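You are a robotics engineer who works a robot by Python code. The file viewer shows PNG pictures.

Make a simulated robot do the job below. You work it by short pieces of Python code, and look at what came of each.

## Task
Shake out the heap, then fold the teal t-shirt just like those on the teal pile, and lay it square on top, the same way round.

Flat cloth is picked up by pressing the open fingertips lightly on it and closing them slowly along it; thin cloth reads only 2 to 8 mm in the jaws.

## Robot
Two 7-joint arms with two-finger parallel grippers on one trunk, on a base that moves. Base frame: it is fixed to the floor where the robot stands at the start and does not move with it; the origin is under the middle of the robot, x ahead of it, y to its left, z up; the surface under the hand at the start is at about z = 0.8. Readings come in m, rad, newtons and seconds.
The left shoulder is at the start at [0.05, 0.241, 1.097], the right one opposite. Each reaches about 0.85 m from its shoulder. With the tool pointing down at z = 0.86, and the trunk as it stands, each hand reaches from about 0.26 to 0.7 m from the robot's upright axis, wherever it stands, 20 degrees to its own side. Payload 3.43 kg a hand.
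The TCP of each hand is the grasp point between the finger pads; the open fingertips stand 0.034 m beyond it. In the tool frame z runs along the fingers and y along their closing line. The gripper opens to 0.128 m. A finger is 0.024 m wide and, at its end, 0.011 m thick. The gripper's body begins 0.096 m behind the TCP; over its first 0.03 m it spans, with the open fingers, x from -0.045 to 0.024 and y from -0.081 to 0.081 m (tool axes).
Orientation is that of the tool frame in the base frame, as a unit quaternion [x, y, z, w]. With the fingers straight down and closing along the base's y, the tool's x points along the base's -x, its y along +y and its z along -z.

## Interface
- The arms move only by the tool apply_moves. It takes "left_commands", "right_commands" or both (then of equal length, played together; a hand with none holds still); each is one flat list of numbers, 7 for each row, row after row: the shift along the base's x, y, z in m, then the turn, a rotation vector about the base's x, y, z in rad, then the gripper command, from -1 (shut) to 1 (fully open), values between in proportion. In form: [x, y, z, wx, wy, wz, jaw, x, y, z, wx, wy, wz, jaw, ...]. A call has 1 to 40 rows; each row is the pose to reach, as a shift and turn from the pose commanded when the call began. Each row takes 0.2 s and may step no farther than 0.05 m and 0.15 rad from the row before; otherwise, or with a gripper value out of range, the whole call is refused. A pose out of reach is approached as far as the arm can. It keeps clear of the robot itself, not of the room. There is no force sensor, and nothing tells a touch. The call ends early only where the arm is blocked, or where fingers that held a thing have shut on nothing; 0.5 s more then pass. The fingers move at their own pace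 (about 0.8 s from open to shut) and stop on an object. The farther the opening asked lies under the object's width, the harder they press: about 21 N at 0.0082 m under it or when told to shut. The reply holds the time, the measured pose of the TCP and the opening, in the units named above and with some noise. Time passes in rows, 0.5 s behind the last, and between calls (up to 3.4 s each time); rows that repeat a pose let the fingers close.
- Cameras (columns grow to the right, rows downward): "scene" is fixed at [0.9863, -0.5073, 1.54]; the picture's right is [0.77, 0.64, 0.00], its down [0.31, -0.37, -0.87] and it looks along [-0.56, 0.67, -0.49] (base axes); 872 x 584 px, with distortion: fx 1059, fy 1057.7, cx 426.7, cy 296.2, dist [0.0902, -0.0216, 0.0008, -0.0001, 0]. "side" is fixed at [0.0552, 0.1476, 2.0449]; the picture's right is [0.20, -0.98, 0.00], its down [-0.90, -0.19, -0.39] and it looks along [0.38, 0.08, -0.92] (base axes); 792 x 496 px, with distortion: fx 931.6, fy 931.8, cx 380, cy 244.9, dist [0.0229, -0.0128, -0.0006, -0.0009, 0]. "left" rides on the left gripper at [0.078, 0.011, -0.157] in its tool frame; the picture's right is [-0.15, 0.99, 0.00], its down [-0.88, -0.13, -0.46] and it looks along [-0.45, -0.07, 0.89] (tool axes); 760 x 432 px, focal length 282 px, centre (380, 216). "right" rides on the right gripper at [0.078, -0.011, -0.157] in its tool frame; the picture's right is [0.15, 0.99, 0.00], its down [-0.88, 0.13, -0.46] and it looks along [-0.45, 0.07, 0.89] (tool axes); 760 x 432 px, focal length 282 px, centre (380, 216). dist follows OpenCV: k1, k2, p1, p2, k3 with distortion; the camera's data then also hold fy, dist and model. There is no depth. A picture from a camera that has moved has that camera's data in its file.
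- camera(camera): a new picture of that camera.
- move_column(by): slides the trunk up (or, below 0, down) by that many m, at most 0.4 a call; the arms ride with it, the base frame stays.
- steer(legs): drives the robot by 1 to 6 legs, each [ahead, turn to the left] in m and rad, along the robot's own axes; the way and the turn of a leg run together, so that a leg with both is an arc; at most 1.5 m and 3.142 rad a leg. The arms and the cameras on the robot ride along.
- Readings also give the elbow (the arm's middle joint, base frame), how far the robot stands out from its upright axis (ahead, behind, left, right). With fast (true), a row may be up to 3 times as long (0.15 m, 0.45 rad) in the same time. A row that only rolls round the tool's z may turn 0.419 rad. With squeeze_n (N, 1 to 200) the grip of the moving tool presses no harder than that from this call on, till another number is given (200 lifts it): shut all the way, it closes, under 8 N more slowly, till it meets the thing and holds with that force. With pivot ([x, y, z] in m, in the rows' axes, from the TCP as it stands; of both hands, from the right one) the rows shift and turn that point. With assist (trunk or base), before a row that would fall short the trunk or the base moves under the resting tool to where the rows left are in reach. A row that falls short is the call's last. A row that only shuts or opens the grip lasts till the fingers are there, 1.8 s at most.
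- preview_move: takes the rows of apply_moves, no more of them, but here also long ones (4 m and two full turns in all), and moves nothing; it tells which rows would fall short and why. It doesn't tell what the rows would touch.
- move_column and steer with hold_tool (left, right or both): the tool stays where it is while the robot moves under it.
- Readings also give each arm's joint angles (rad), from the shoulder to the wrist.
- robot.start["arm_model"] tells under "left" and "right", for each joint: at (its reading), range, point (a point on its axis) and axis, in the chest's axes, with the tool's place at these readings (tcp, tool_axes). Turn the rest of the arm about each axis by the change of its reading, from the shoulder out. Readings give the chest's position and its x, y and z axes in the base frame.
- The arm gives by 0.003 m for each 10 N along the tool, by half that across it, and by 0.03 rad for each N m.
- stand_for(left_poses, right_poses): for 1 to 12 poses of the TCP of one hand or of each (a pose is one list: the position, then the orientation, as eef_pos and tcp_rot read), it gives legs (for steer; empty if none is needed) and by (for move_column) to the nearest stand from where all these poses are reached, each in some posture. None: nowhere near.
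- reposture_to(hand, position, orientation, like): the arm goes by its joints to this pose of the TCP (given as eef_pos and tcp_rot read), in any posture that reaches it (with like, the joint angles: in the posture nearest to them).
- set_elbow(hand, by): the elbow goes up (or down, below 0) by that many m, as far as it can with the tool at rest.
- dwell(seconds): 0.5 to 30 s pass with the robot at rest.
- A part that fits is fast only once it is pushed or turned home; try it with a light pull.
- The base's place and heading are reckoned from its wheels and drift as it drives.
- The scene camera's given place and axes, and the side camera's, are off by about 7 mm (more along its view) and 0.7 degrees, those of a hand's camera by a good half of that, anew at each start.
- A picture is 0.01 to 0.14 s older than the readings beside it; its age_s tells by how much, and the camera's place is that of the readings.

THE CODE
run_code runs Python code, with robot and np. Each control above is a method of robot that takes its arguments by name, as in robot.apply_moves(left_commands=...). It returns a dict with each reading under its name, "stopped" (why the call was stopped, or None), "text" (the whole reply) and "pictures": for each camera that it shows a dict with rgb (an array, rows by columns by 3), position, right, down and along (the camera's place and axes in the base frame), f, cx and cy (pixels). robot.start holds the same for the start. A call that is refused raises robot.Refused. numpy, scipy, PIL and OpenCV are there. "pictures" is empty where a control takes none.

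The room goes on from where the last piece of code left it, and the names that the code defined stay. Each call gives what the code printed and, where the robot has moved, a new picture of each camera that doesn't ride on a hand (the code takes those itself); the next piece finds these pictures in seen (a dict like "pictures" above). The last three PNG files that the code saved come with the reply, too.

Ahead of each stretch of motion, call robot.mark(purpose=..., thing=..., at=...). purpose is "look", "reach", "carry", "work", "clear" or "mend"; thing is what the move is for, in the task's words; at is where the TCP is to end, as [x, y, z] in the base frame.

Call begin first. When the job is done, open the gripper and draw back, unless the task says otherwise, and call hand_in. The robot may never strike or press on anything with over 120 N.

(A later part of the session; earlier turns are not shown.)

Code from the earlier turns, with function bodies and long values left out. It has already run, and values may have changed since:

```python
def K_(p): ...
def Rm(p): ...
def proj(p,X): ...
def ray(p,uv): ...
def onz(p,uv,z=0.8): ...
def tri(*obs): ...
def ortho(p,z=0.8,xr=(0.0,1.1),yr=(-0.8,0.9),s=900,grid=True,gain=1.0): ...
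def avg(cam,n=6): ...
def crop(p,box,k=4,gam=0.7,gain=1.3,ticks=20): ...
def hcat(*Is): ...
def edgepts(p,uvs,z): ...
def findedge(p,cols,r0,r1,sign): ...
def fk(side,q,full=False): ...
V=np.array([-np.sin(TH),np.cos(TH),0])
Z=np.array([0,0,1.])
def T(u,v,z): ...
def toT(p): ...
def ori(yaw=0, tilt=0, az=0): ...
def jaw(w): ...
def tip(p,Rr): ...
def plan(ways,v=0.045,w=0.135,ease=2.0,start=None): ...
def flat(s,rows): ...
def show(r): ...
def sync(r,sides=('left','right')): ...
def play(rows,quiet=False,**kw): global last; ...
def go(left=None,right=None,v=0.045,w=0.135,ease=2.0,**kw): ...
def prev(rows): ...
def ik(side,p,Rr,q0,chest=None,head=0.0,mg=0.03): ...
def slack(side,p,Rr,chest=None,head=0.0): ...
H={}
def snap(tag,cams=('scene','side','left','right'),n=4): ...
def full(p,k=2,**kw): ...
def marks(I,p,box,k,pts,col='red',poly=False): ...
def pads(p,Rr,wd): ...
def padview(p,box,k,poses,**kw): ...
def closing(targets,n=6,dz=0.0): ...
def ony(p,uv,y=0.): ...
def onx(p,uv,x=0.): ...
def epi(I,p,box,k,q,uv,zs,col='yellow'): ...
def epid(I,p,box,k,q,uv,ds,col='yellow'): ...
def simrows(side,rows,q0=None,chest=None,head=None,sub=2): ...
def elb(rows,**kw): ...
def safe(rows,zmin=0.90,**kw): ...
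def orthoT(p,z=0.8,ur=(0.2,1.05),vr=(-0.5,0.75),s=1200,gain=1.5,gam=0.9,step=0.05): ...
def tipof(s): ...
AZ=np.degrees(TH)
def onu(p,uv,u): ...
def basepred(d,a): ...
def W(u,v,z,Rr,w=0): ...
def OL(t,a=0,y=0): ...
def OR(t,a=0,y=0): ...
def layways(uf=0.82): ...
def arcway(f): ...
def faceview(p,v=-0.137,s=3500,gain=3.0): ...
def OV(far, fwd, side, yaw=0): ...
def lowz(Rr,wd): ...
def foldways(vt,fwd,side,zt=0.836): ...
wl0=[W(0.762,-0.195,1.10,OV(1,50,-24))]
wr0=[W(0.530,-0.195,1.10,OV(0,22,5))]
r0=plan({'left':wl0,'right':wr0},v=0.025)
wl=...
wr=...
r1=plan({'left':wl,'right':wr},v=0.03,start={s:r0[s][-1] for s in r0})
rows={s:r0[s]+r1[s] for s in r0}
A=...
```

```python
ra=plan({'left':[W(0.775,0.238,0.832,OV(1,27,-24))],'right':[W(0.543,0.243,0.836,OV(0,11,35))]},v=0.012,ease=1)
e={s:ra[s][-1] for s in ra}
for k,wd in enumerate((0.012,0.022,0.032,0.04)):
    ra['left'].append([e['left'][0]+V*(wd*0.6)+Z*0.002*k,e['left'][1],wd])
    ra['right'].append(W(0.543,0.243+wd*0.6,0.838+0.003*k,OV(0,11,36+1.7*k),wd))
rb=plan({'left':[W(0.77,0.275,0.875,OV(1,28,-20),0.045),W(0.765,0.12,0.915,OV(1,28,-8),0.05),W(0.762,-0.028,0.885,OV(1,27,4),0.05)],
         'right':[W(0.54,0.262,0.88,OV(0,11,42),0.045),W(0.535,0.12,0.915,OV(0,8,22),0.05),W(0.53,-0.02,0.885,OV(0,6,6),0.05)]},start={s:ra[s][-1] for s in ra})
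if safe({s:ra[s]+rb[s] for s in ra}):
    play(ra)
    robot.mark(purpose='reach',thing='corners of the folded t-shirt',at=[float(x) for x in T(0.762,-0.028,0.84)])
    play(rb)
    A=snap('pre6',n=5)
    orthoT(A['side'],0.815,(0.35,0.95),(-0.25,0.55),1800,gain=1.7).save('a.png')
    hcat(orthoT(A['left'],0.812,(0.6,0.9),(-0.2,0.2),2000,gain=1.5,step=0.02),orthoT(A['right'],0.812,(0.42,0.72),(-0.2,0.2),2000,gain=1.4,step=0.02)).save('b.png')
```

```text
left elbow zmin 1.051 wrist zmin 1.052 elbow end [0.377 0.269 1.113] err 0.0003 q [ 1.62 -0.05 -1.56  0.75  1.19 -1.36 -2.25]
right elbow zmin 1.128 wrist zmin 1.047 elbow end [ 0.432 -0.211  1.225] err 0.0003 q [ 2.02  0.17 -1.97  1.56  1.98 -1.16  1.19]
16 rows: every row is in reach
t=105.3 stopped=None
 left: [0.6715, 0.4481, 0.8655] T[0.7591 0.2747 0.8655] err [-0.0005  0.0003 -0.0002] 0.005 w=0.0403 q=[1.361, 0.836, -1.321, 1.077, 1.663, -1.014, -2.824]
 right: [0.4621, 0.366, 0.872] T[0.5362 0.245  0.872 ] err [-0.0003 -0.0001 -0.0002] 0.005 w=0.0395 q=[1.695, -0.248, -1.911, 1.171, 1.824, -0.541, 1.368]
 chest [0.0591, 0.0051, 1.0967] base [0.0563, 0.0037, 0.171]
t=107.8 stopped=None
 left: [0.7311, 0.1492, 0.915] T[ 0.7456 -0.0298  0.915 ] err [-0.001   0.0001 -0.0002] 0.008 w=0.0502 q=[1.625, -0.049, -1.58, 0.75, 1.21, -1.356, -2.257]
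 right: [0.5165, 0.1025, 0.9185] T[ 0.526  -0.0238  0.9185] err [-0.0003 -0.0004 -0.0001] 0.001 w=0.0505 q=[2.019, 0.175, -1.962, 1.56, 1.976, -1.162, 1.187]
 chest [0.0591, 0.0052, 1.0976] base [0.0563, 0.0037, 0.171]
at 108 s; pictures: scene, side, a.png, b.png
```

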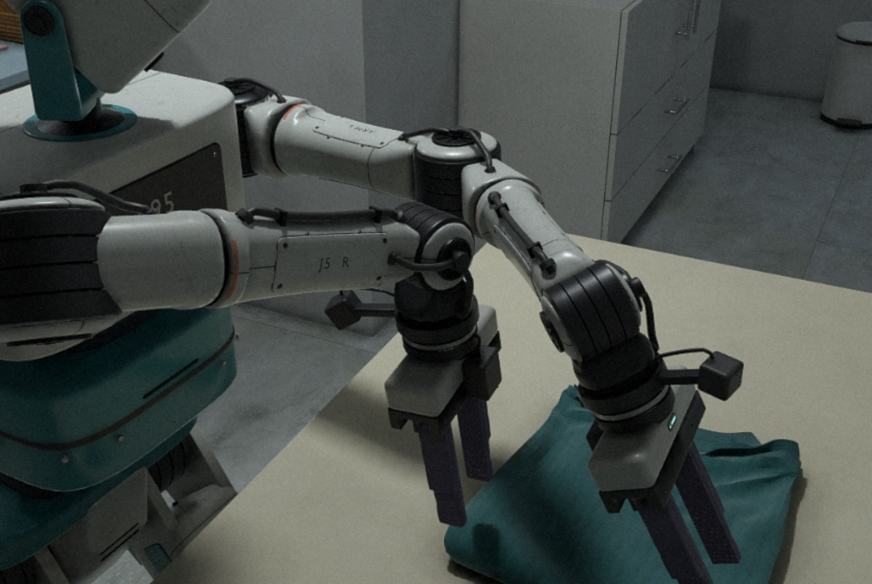

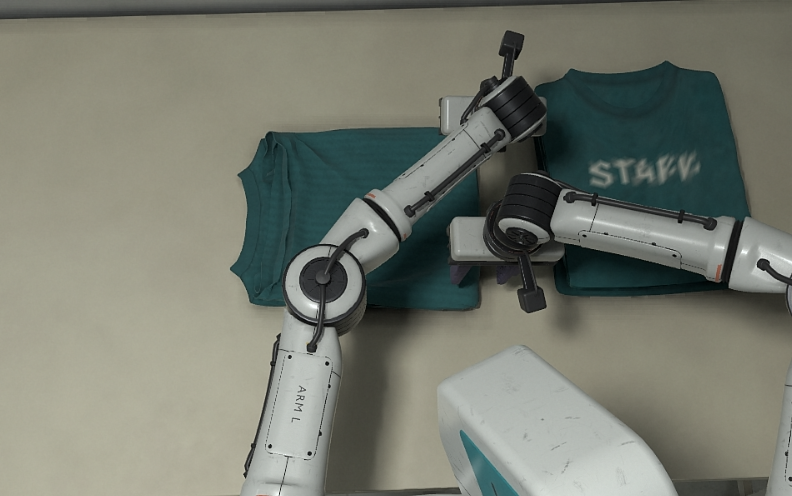

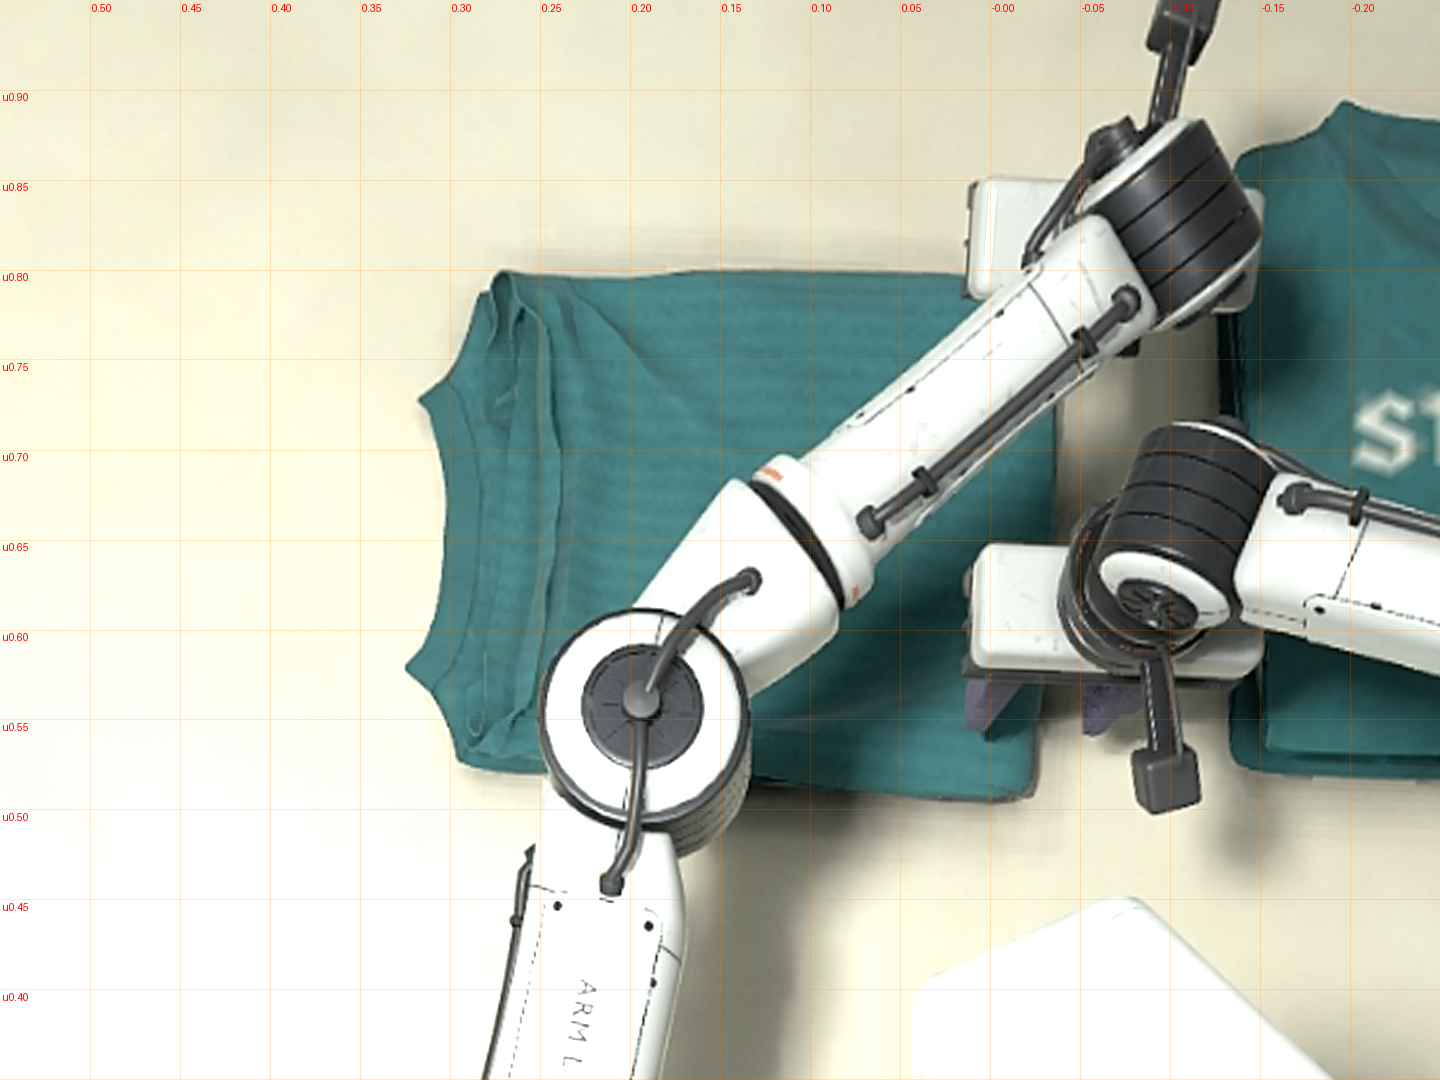

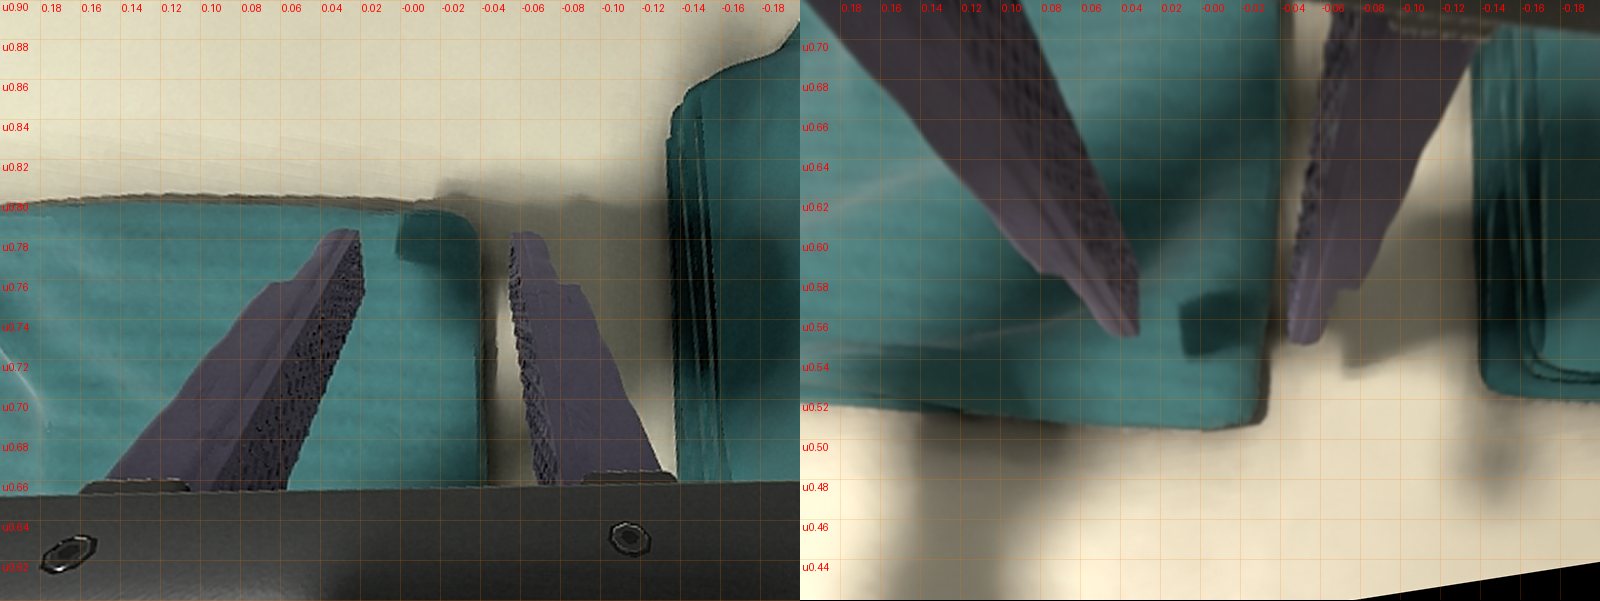

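```python
RLc=OV(1,30,9,2); RRc=OV(0,6,10,2)
zl_,zr_=0.7998-lowz(RLc,0.046),0.7998-lowz(RRc,0.046)
rows=plan({'left':[W(0.768,-0.029,0.845,RLc,0.046),W(0.768,-0.029,zl_,RLc,0.046)],'right':[W(0.535,-0.018,0.845,RRc,0.046),W(0.535,-0.018,zr_,RRc,0.046)]},v=0.022)
print(zl_,zr_)
if safe(rows):
    play(rows)
    play(closing({'left':0.0,'right':0.0},5,{'left':T(0,0.013,-0.002),'right':T(0,0.013,-0.002)}))
    A=snap('g6',n=4)
    hcat(crop(A['left'],(280,110,470,280),4,gain=2.2,gam=0.8),crop(A['right'],(290,110,480,280),4,gain=2.0,gam=0.8)).save('a.png')
```

```text
0.8105175785319607 0.8068855496924778
left elbow zmin 1.076 wrist zmin 1.042 elbow end [0.377 0.246 1.076] err 0.0003 q [ 1.51 -0.12 -1.68  0.67  1.1  -1.25 -2.17]
right elbow zmin 1.182 wrist zmin 1.071 elbow end [ 0.448 -0.215  1.182] err 0.0002 q [ 1.88  0.19 -2.04  1.59  1.85 -0.97  1.18]
5 rows: every row is in reach
t=109.2 stopped=None
 left: [0.737, 0.1466, 0.8419] T[ 0.7507 -0.0337  0.8419] err [-0.0003 -0.0002  0.0023] 0.004 w=0.0471 q=[1.504, -0.117, -1.67, 0.684, 1.08, -1.253, -2.164]
 right: [0.5209, 0.1041, 0.8408] T[ 0.5307 -0.0233  0.8408] err [-0.0009  0.0003  0.0006] 0.006 w=0.0475 q=[1.88, 0.194, -2.046, 1.59, 1.852, -0.969, 1.183]
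 chest [0.0587, 0.005, 1.0973] base [0.0563, 0.0037, 0.171]
t=111.5 stopped=None
 left: [0.734, 0.1584, 0.8443] T[ 0.7506 -0.0215  0.8443] err [-0.0002 -0.001   0.0067] 0.014 w=0.0095 q=[1.51, -0.059, -1.669, 0.766, 1.068, -1.258, -2.142]
 right: [0.5175, 0.1161, 0.8426] T[ 0.5303 -0.0109  0.8426] err [-0.0012 -0.0003  0.0044] 0.011 w=0.0087 q=[1.871, 0.166, -2.03, 1.567, 1.852, -0.972, 1.194]
 chest [0.0577, 0.0047, 1.0972] base [0.0563, 0.0037, 0.171]
at 112 s; pictures: scene, side, a.png
```

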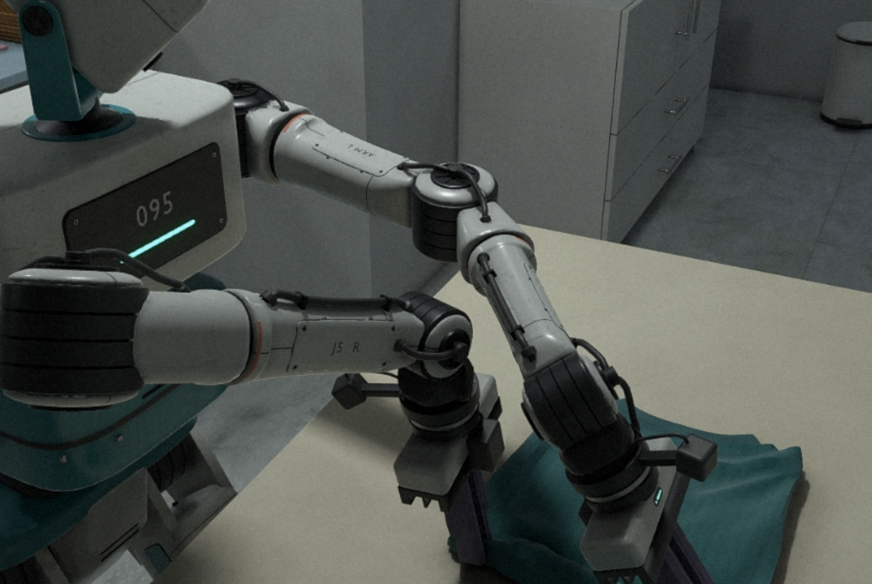

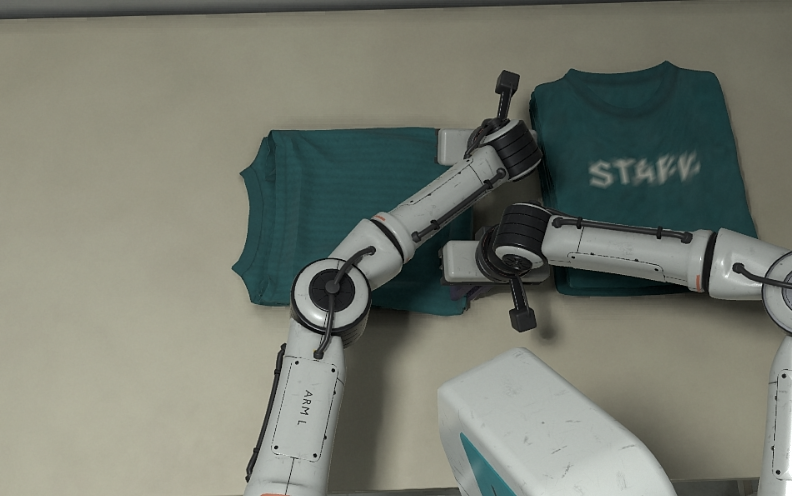

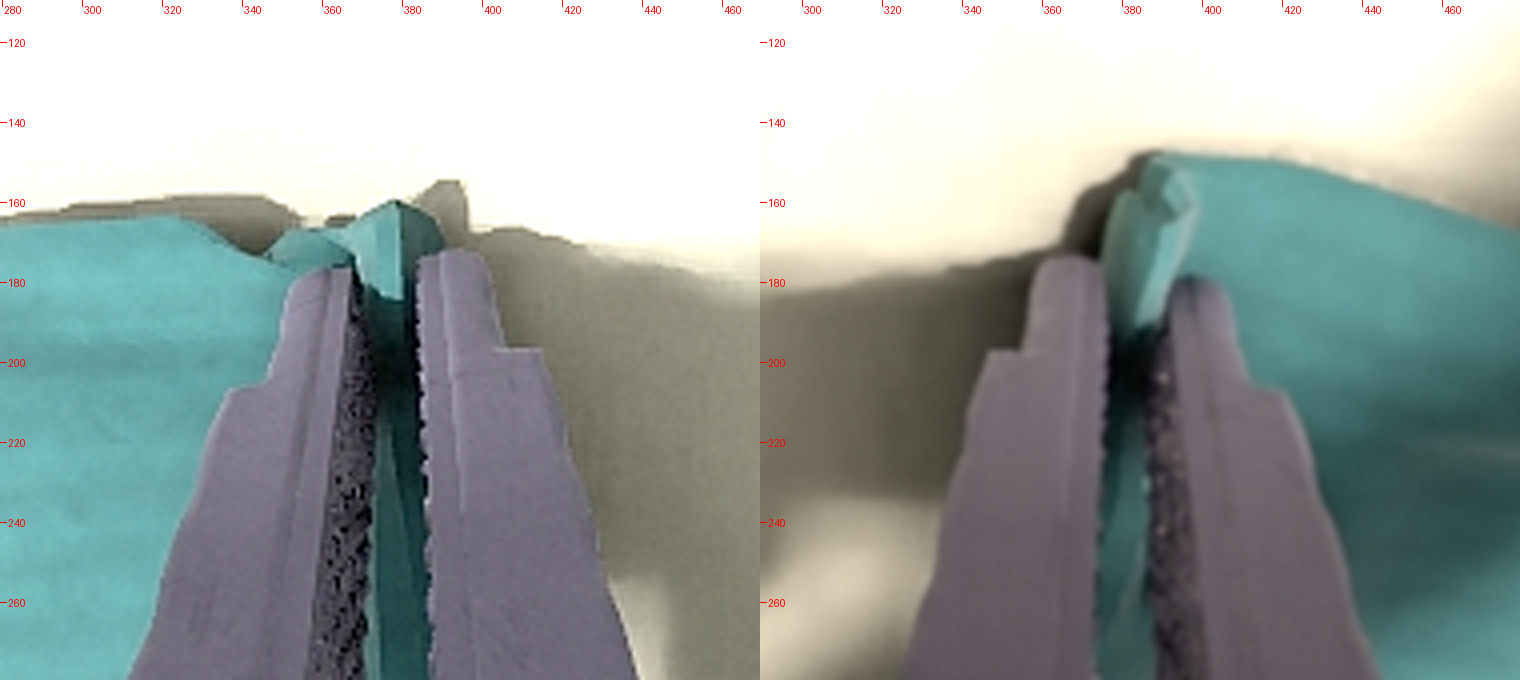

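```python
def pair(mu,mv,z,phi,tl,al,tr,ar,yl=0,yr=0,sp_=0.233):
    d=np.array([np.cos(np.radians(phi)),np.sin(np.radians(phi))])*sp_/2
    return W(mu+d[0],mv+d[1],z,ori(AZ-180+phi+yl,tl,AZ+al)),W(mu-d[0],mv-d[1],z,ori(AZ+phi+yr,tr,AZ+ar))
ps=[pair(0.65,0.0,0.91,-2,35,3,12,35,4,4),pair(0.645,0.035,1.06,0,46,-8,20,25),pair(0.655,0.02,1.19,10,58,-14,30,20),pair(0.73,-0.12,1.235,48,72,-22,52,10,-8),pair(0.815,-0.225,1.23,78,82,-26,74,-2,-14),pair(0.866,-0.270,1.21,91,86,-27,84,-5,-20,-4)]
rows=plan({'left':[p[0] for p in ps],'right':[p[1] for p in ps]},v=0.032,w=0.11)
print('spacing',np.round([np.linalg.norm(l[0]+0.034*l[1].as_matrix()[:,2]-r_[0]-0.034*r_[1].as_matrix()[:,2]) for l,r_ in zip(rows['left'],rows['right'])],3))
if safe(rows):
    robot.mark(purpose='carry',thing='folded t-shirt to the teal pile',at=[float(x) for x in T(0.545,-0.16,0.89)])
    play(rows)
    A=snap('hang',n=5)
    crop(A['side'],(440,0,792,320),3,gain=1.9,gam=0.9).save('a.png')
    hcat(full(A['left'],1,gain=1.5),full(A['right'],1,gain=1.5)).save('b.png')
```

```text
spacing [0.233 0.233 0.233 0.233 0.233 0.233 0.232 0.233 0.233 0.233 0.233 0.233
 0.233 0.232 0.23  0.229 0.229 0.229 0.23  0.232 0.233 0.233 0.233 0.233
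 0.233 0.233 0.233 0.233 0.233 0.233 0.233 0.233]
left elbow zmin 1.081 wrist zmin 1.053 elbow end [0.375 0.27  1.127] err 0.0003 q [ 1.64 -0.05 -1.11  0.79  0.51 -0.59 -0.71]
right elbow zmin 1.187 wrist zmin 1.085 elbow end [ 0.409 -0.355  1.205] err 0.0003 q [ 2.03  0.65 -1.94  1.1   0.79 -0.46 -0.46]
32 rows: every row is in reach
t=118.6 stopped=None
 left: [0.8425, 0.0647, 1.2117] T[ 0.8336 -0.1384  1.2117] err [-0.0001 -0.0003 -0.0007] 0.003 w=0.0072 q=[1.639, -0.044, -1.124, 0.806, 0.499, -0.597, -0.695]
 right: [0.902, -0.1724, 1.2129] T[ 0.8347 -0.3829  1.2129] err [ 0.0002  0.0007 -0.0007] 0.004 w=0.0072 q=[2.025, 0.656, -1.936, 1.11, 0.787, -0.459, -0.468]
 chest [0.0593, 0.0051, 1.0968] base [0.0563, 0.0037, 0.171]
at 119 s; pictures: scene, side, a.png, b.png
```

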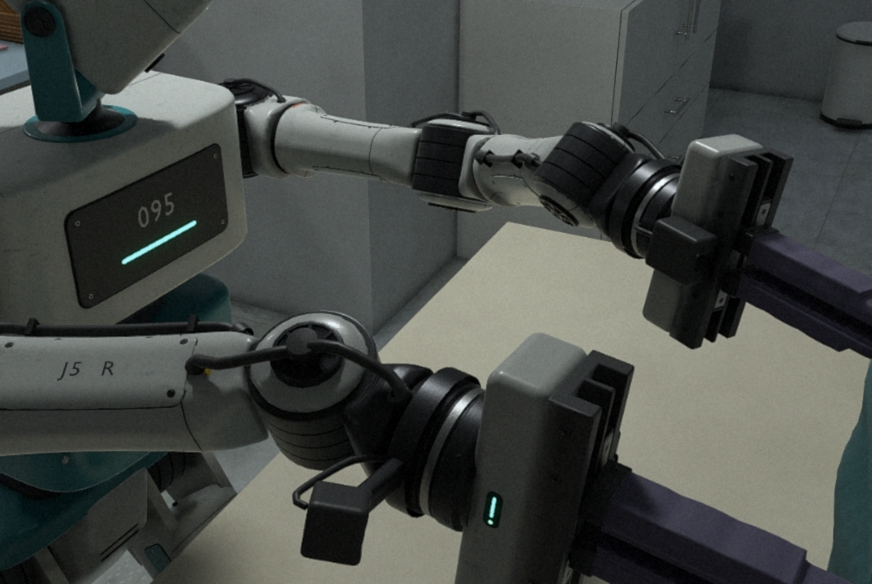

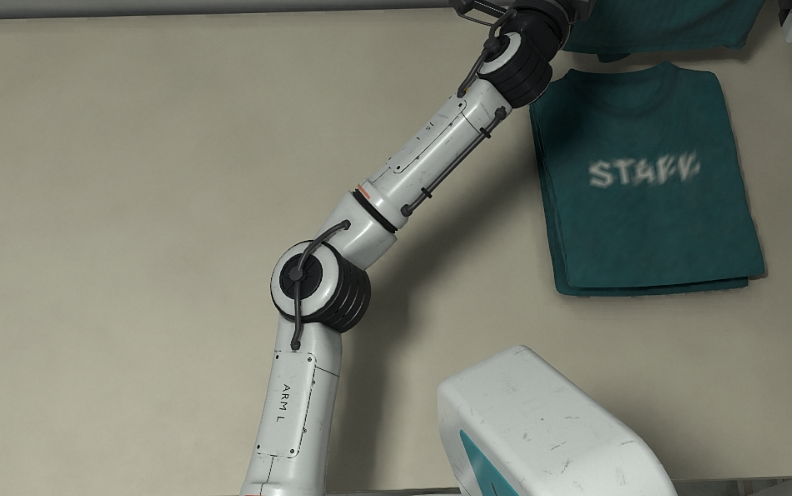

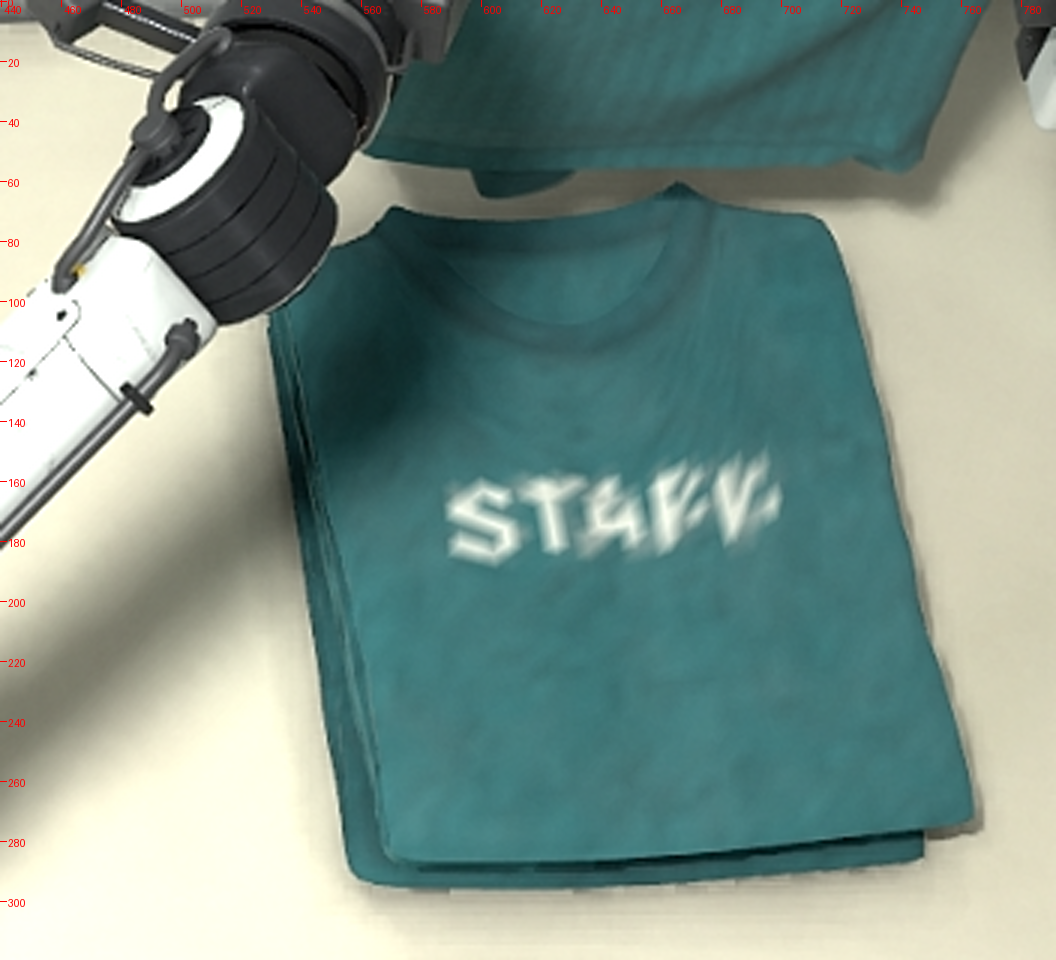

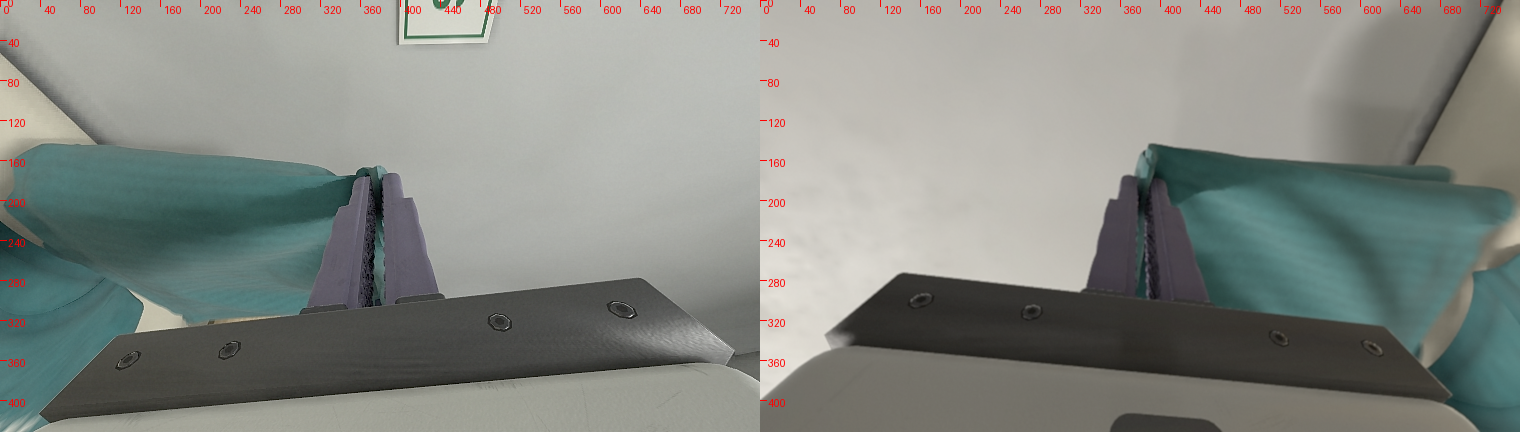

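```python
A=snap('hang',n=10)
crop(A['side'],(550,10,770,100),7,gain=2.6,gam=0.9,ticks=10).save('a.png')
hcat(crop(A['left'],(0,130,260,345),3,gain=2.0,gam=0.9),crop(A['right'],(520,140,760,400),3,gain=1.8,gam=0.9)).save('b.png')
for uv in ((565,52),(650,55),(742,56),(605,65),(597,57),(631,57)):
    print(uv,[onu(A['side'],uv,u).tolist() for u in (0.85,0.87,0.89,0.91)])
```

```text
(565, 52) [[0.85, -0.1625, 0.9244], [0.87, -0.1702, 0.8949], [0.89, -0.1779, 0.8655], [0.91, -0.1856, 0.836]]
(650, 55) [[0.85, -0.2882, 0.9097], [0.87, -0.2991, 0.8799], [0.89, -0.3101, 0.8501], [0.91, -0.3211, 0.8202]]
(742, 56) [[0.85, -0.4251, 0.8992], [0.87, -0.4397, 0.8691], [0.89, -0.4542, 0.839], [0.91, -0.4688, 0.8089]]
(605, 65) [[0.85, -0.228, 0.8879], [0.87, -0.2374, 0.8575], [0.89, -0.2468, 0.8271], [0.91, -0.2562, 0.7967]]
(597, 57) [[0.85, -0.2116, 0.9092], [0.87, -0.2206, 0.8793], [0.89, -0.2296, 0.8495], [0.91, -0.2385, 0.8196]]
(631, 57) [[0.85, -0.2615, 0.9063], [0.87, -0.2718, 0.8764], [0.89, -0.2821, 0.8464], [0.91, -0.2924, 0.8165]]
at 121 s; pictures: a.png, b.png
```

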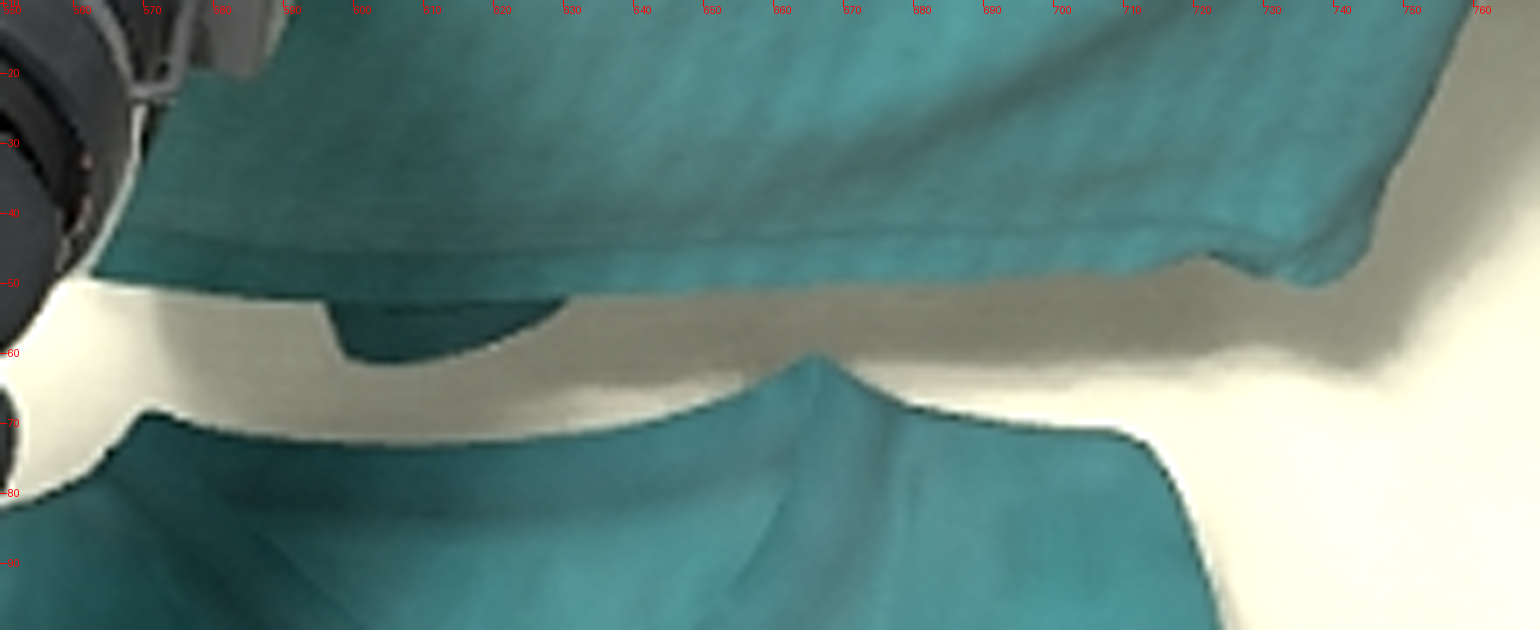

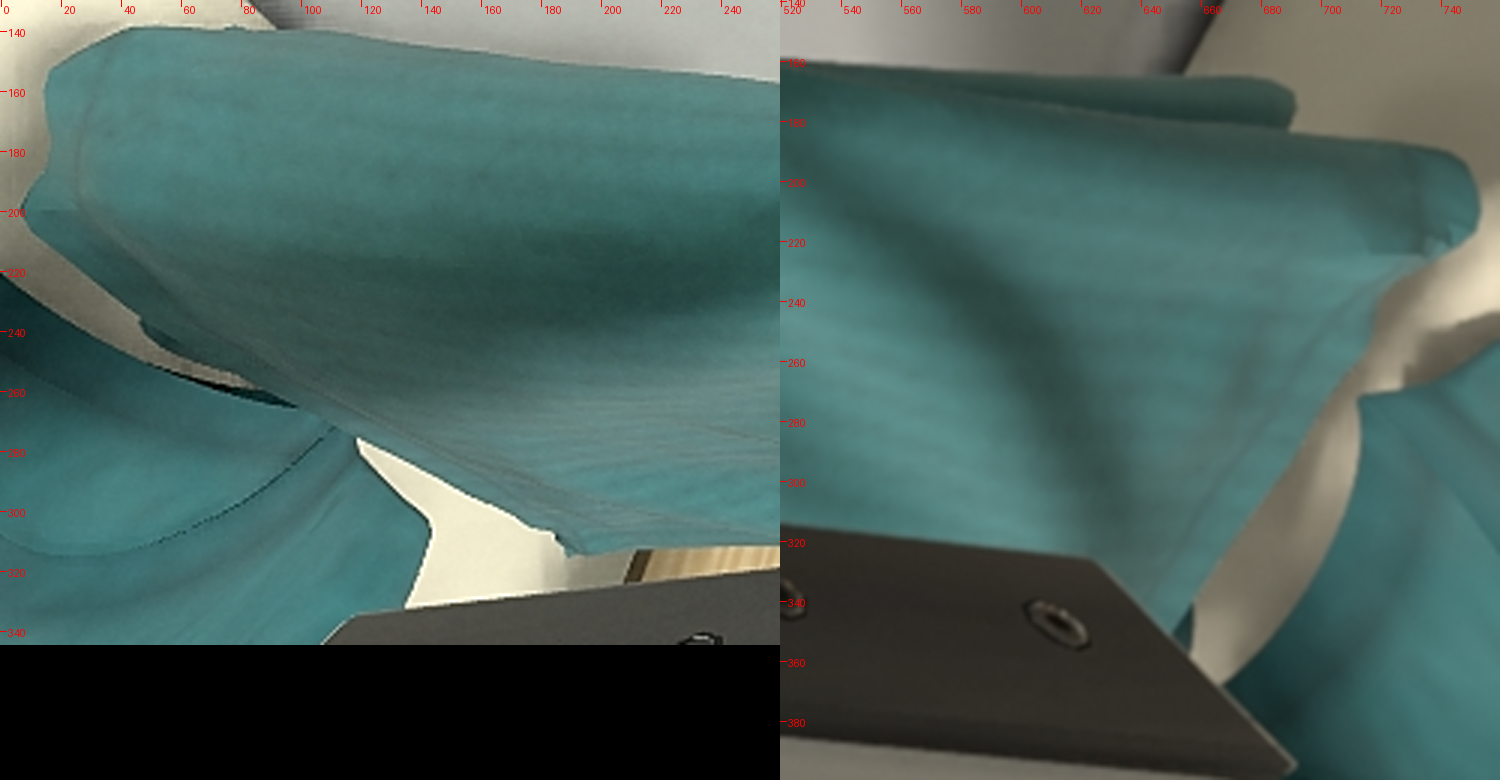

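```python
def tt(*o):
    X,e=tri(*[(A[c],uv) for c,uv in o]); return toT(X).tolist(),e
print('bit corner',tt(('side',(598,60)),('left',(47,239))))
print('bit low',tt(('side',(605,62)),('left',(55,246))))
print('hem right',tt(('side',(737,50)),('left',(189,314)),('right',(752,208))),tt(('left',(189,314)),('right',(752,208))))
print('hem right kink',tt(('side',(722,46)),('left',(184,307)),('right',(718,238))))
for uv in ((7,199),(16,153),(42,139)): print('L',uv,[onu(A['left'],uv,u).tolist() for u in (0.85,0.87,0.89)])
for uv in ((691,170),(690,182),(742,188)): print('R',uv,[onu(A['right'],uv,u).tolist() for u in (0.87,0.89,0.91,0.93)])
hcat(crop(A['left'],(20,215,130,285),8,gain=2.4,gam=0.9,ticks=10),crop(A['right'],(630,290,710,390),7,gain=2.4,gam=0.9,ticks=10)).save('a.png')
crop(A['scene'],(790,300,872,584),3,gain=2.5).save('b.png')
```

```text
bit corner ([0.8528, -0.2153, 0.8932], [1.9, 4.4])
bit low ([0.8514, -0.2264, 0.8901], [1.6, 3.5])
hem right ([0.8476, -0.4163, 0.9119], [3.5, 2.8, 4.1]) ([0.8461, -0.4188, 0.9106], [1.4, 3.3])
hem right kink ([0.8488, -0.3888, 0.9218], [2.6, 2.9, 1.5])
L (7, 199) [[0.85, -0.1523, 0.926], [0.87, -0.1779, 0.8765], [0.89, -0.2035, 0.8271]]
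L (16, 153) [[0.85, -0.1062, 0.9879], [0.87, -0.1242, 0.9488], [0.89, -0.1422, 0.9097]]
L (42, 139) [[0.85, -0.0955, 1.0171], [0.87, -0.1117, 0.9828], [0.89, -0.1278, 0.9485]]
R (691, 170) [[0.87, -0.4382, 0.956], [0.89, -0.4373, 0.9268], [0.91, -0.4364, 0.8976], [0.93, -0.4355, 0.8685]]
R (690, 182) [[0.87, -0.4287, 0.95], [0.89, -0.4269, 0.9202], [0.91, -0.425, 0.8905], [0.93, -0.4231, 0.8607]]
R (742, 188) [[0.87, -0.431, 0.8942], [0.89, -0.4294, 0.8587], [0.91, -0.4277, 0.8233], [0.93, -0.4261, 0.7878]]
at 121 s; pictures: a.png, b.png
```

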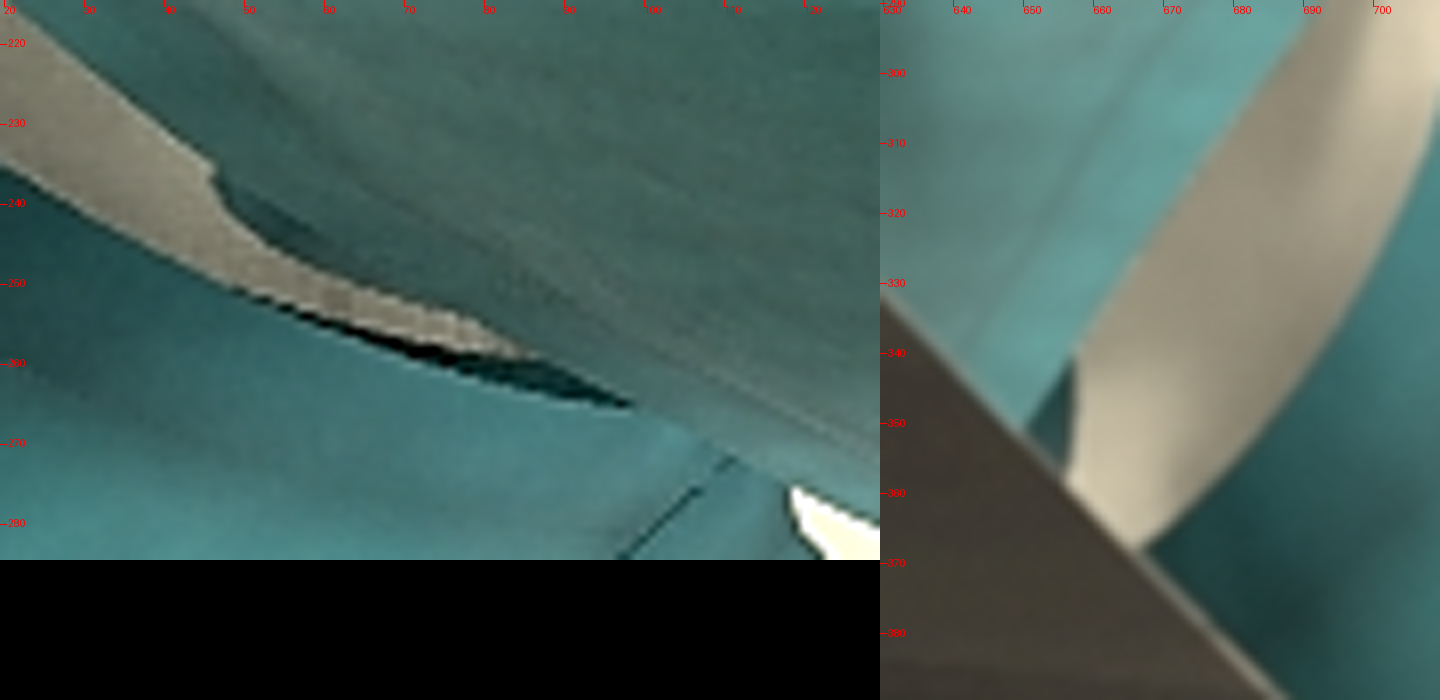

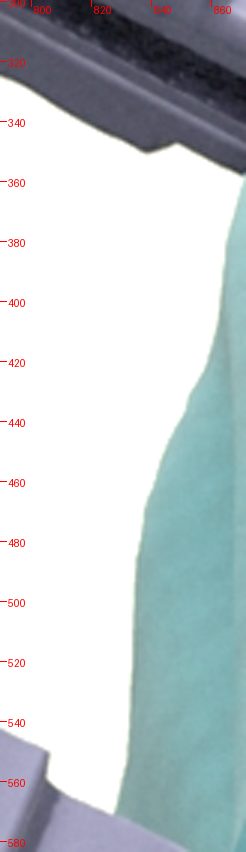

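```python
ps=[pair(0.877,-0.252,1.165,93,84,-28,82,-3,-22,-4),pair(0.80,-0.255,1.10,93.5,78,-27,76,0,-21,-3),pair(0.68,-0.263,0.997,94,68,-25,68,3,-19,-2),pair(0.592,-0.269,0.92,94,62,-22,63,4,-18),pair(0.556,-0.271,0.89,94,60,-22,62,4,-18)]
rows=plan({'left':[p[0] for p in ps],'right':[p[1] for p in ps]},v=0.022,w=0.1)
if safe(rows):
    robot.mark(purpose='carry',thing='folded t-shirt onto the teal pile',at=[float(x) for x in ps[-1][0][0]])
    play(rows)
    A=snap('placed',n=6)
    hcat(orthoT(H['hang']['side'],0.86,(0.45,0.95),(-0.47,-0.07),1900,gain=2,step=0.02),orthoT(A['side'],0.878,(0.45,0.95),(-0.47,-0.07),1900,gain=2,step=0.02)).save('a.png')
    hcat(full(A['left'],1,gain=1.5),full(A['right'],1,gain=1.5)).save('b.png')
```

```text
left elbow zmin 0.954 wrist zmin 1.025 elbow end [0.338 0.306 0.954] err 0.0002 q [ 1.08  0.09 -1.43  1.99  0.11 -1.64 -0.13]
right elbow zmin 1.089 wrist zmin 1.017 elbow end [ 0.215 -0.528  1.089] err 0.0003 q [ 1.82  1.59 -2.13  2.28  0.33 -0.6  -0.33]
23 rows: every row is in reach
t=126.6 stopped=None
 left: [0.5396, -0.0149, 0.9073] T[ 0.5204 -0.1434  0.9073] err [-0.0002  0.0003  0.0003] 0.002 w=0.0068 q=[1.103, 0.093, -1.445, 1.988, 0.119, -1.635, -0.112]
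 right: [0.6112, -0.2498, 0.9061] T[ 0.5338 -0.3886  0.9061] err [-0.0005  0.0006  0.0001] 0.003 w=0.0068 q=[1.745, 1.59, -2.056, 2.286, 0.328, -0.6, -0.328]
 chest [0.0592, 0.0051, 1.097] base [0.0563, 0.0037, 0.171]
at 127 s; pictures: scene, side, a.png, b.png
```

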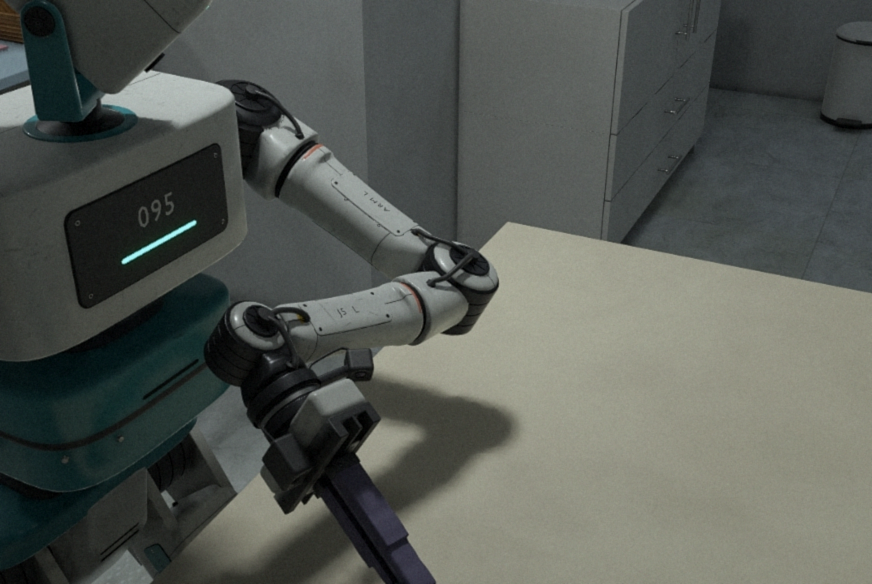

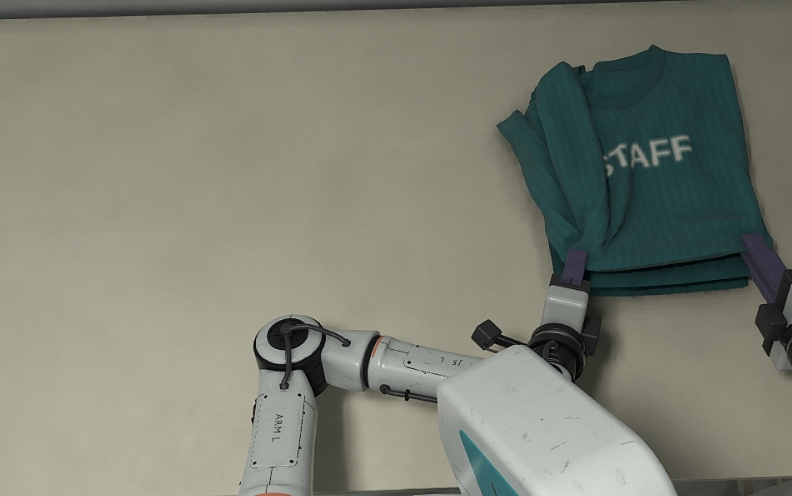

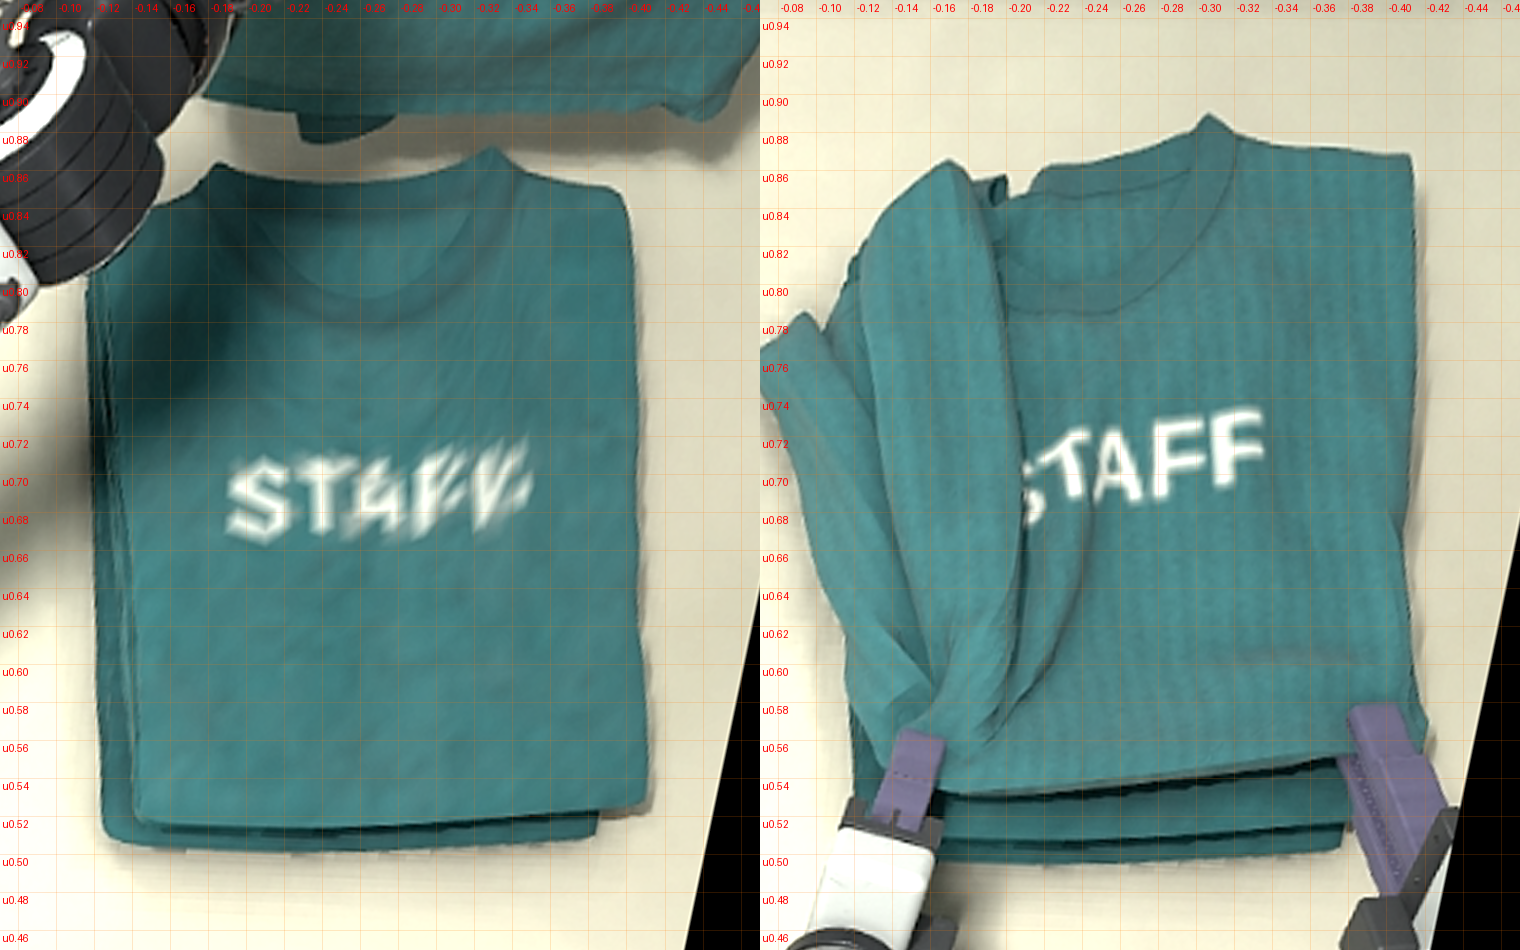

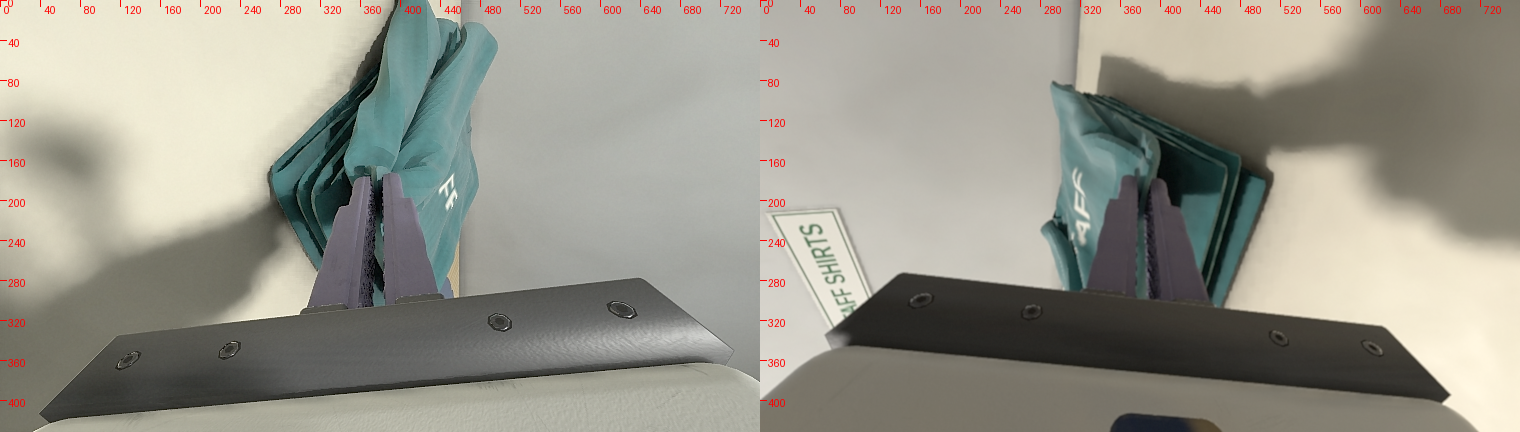

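```python
A=snap('placed',n=10)
crop(A['side'],(485,35,700,300),4,gain=2.5,gam=0.9,ticks=10).save('a.png')
crop(A['left'],(260,0,520,300),4,gain=1.9,gam=0.9,ticks=10).rotate(90,expand=True).save('b.png')
crop(A['right'],(265,70,520,320),4,gain=2.0,gam=0.8,ticks=10).rotate(-90,expand=True).save('c.png')
```

```text
at 127 s; pictures: a.png, b.png, c.png
```

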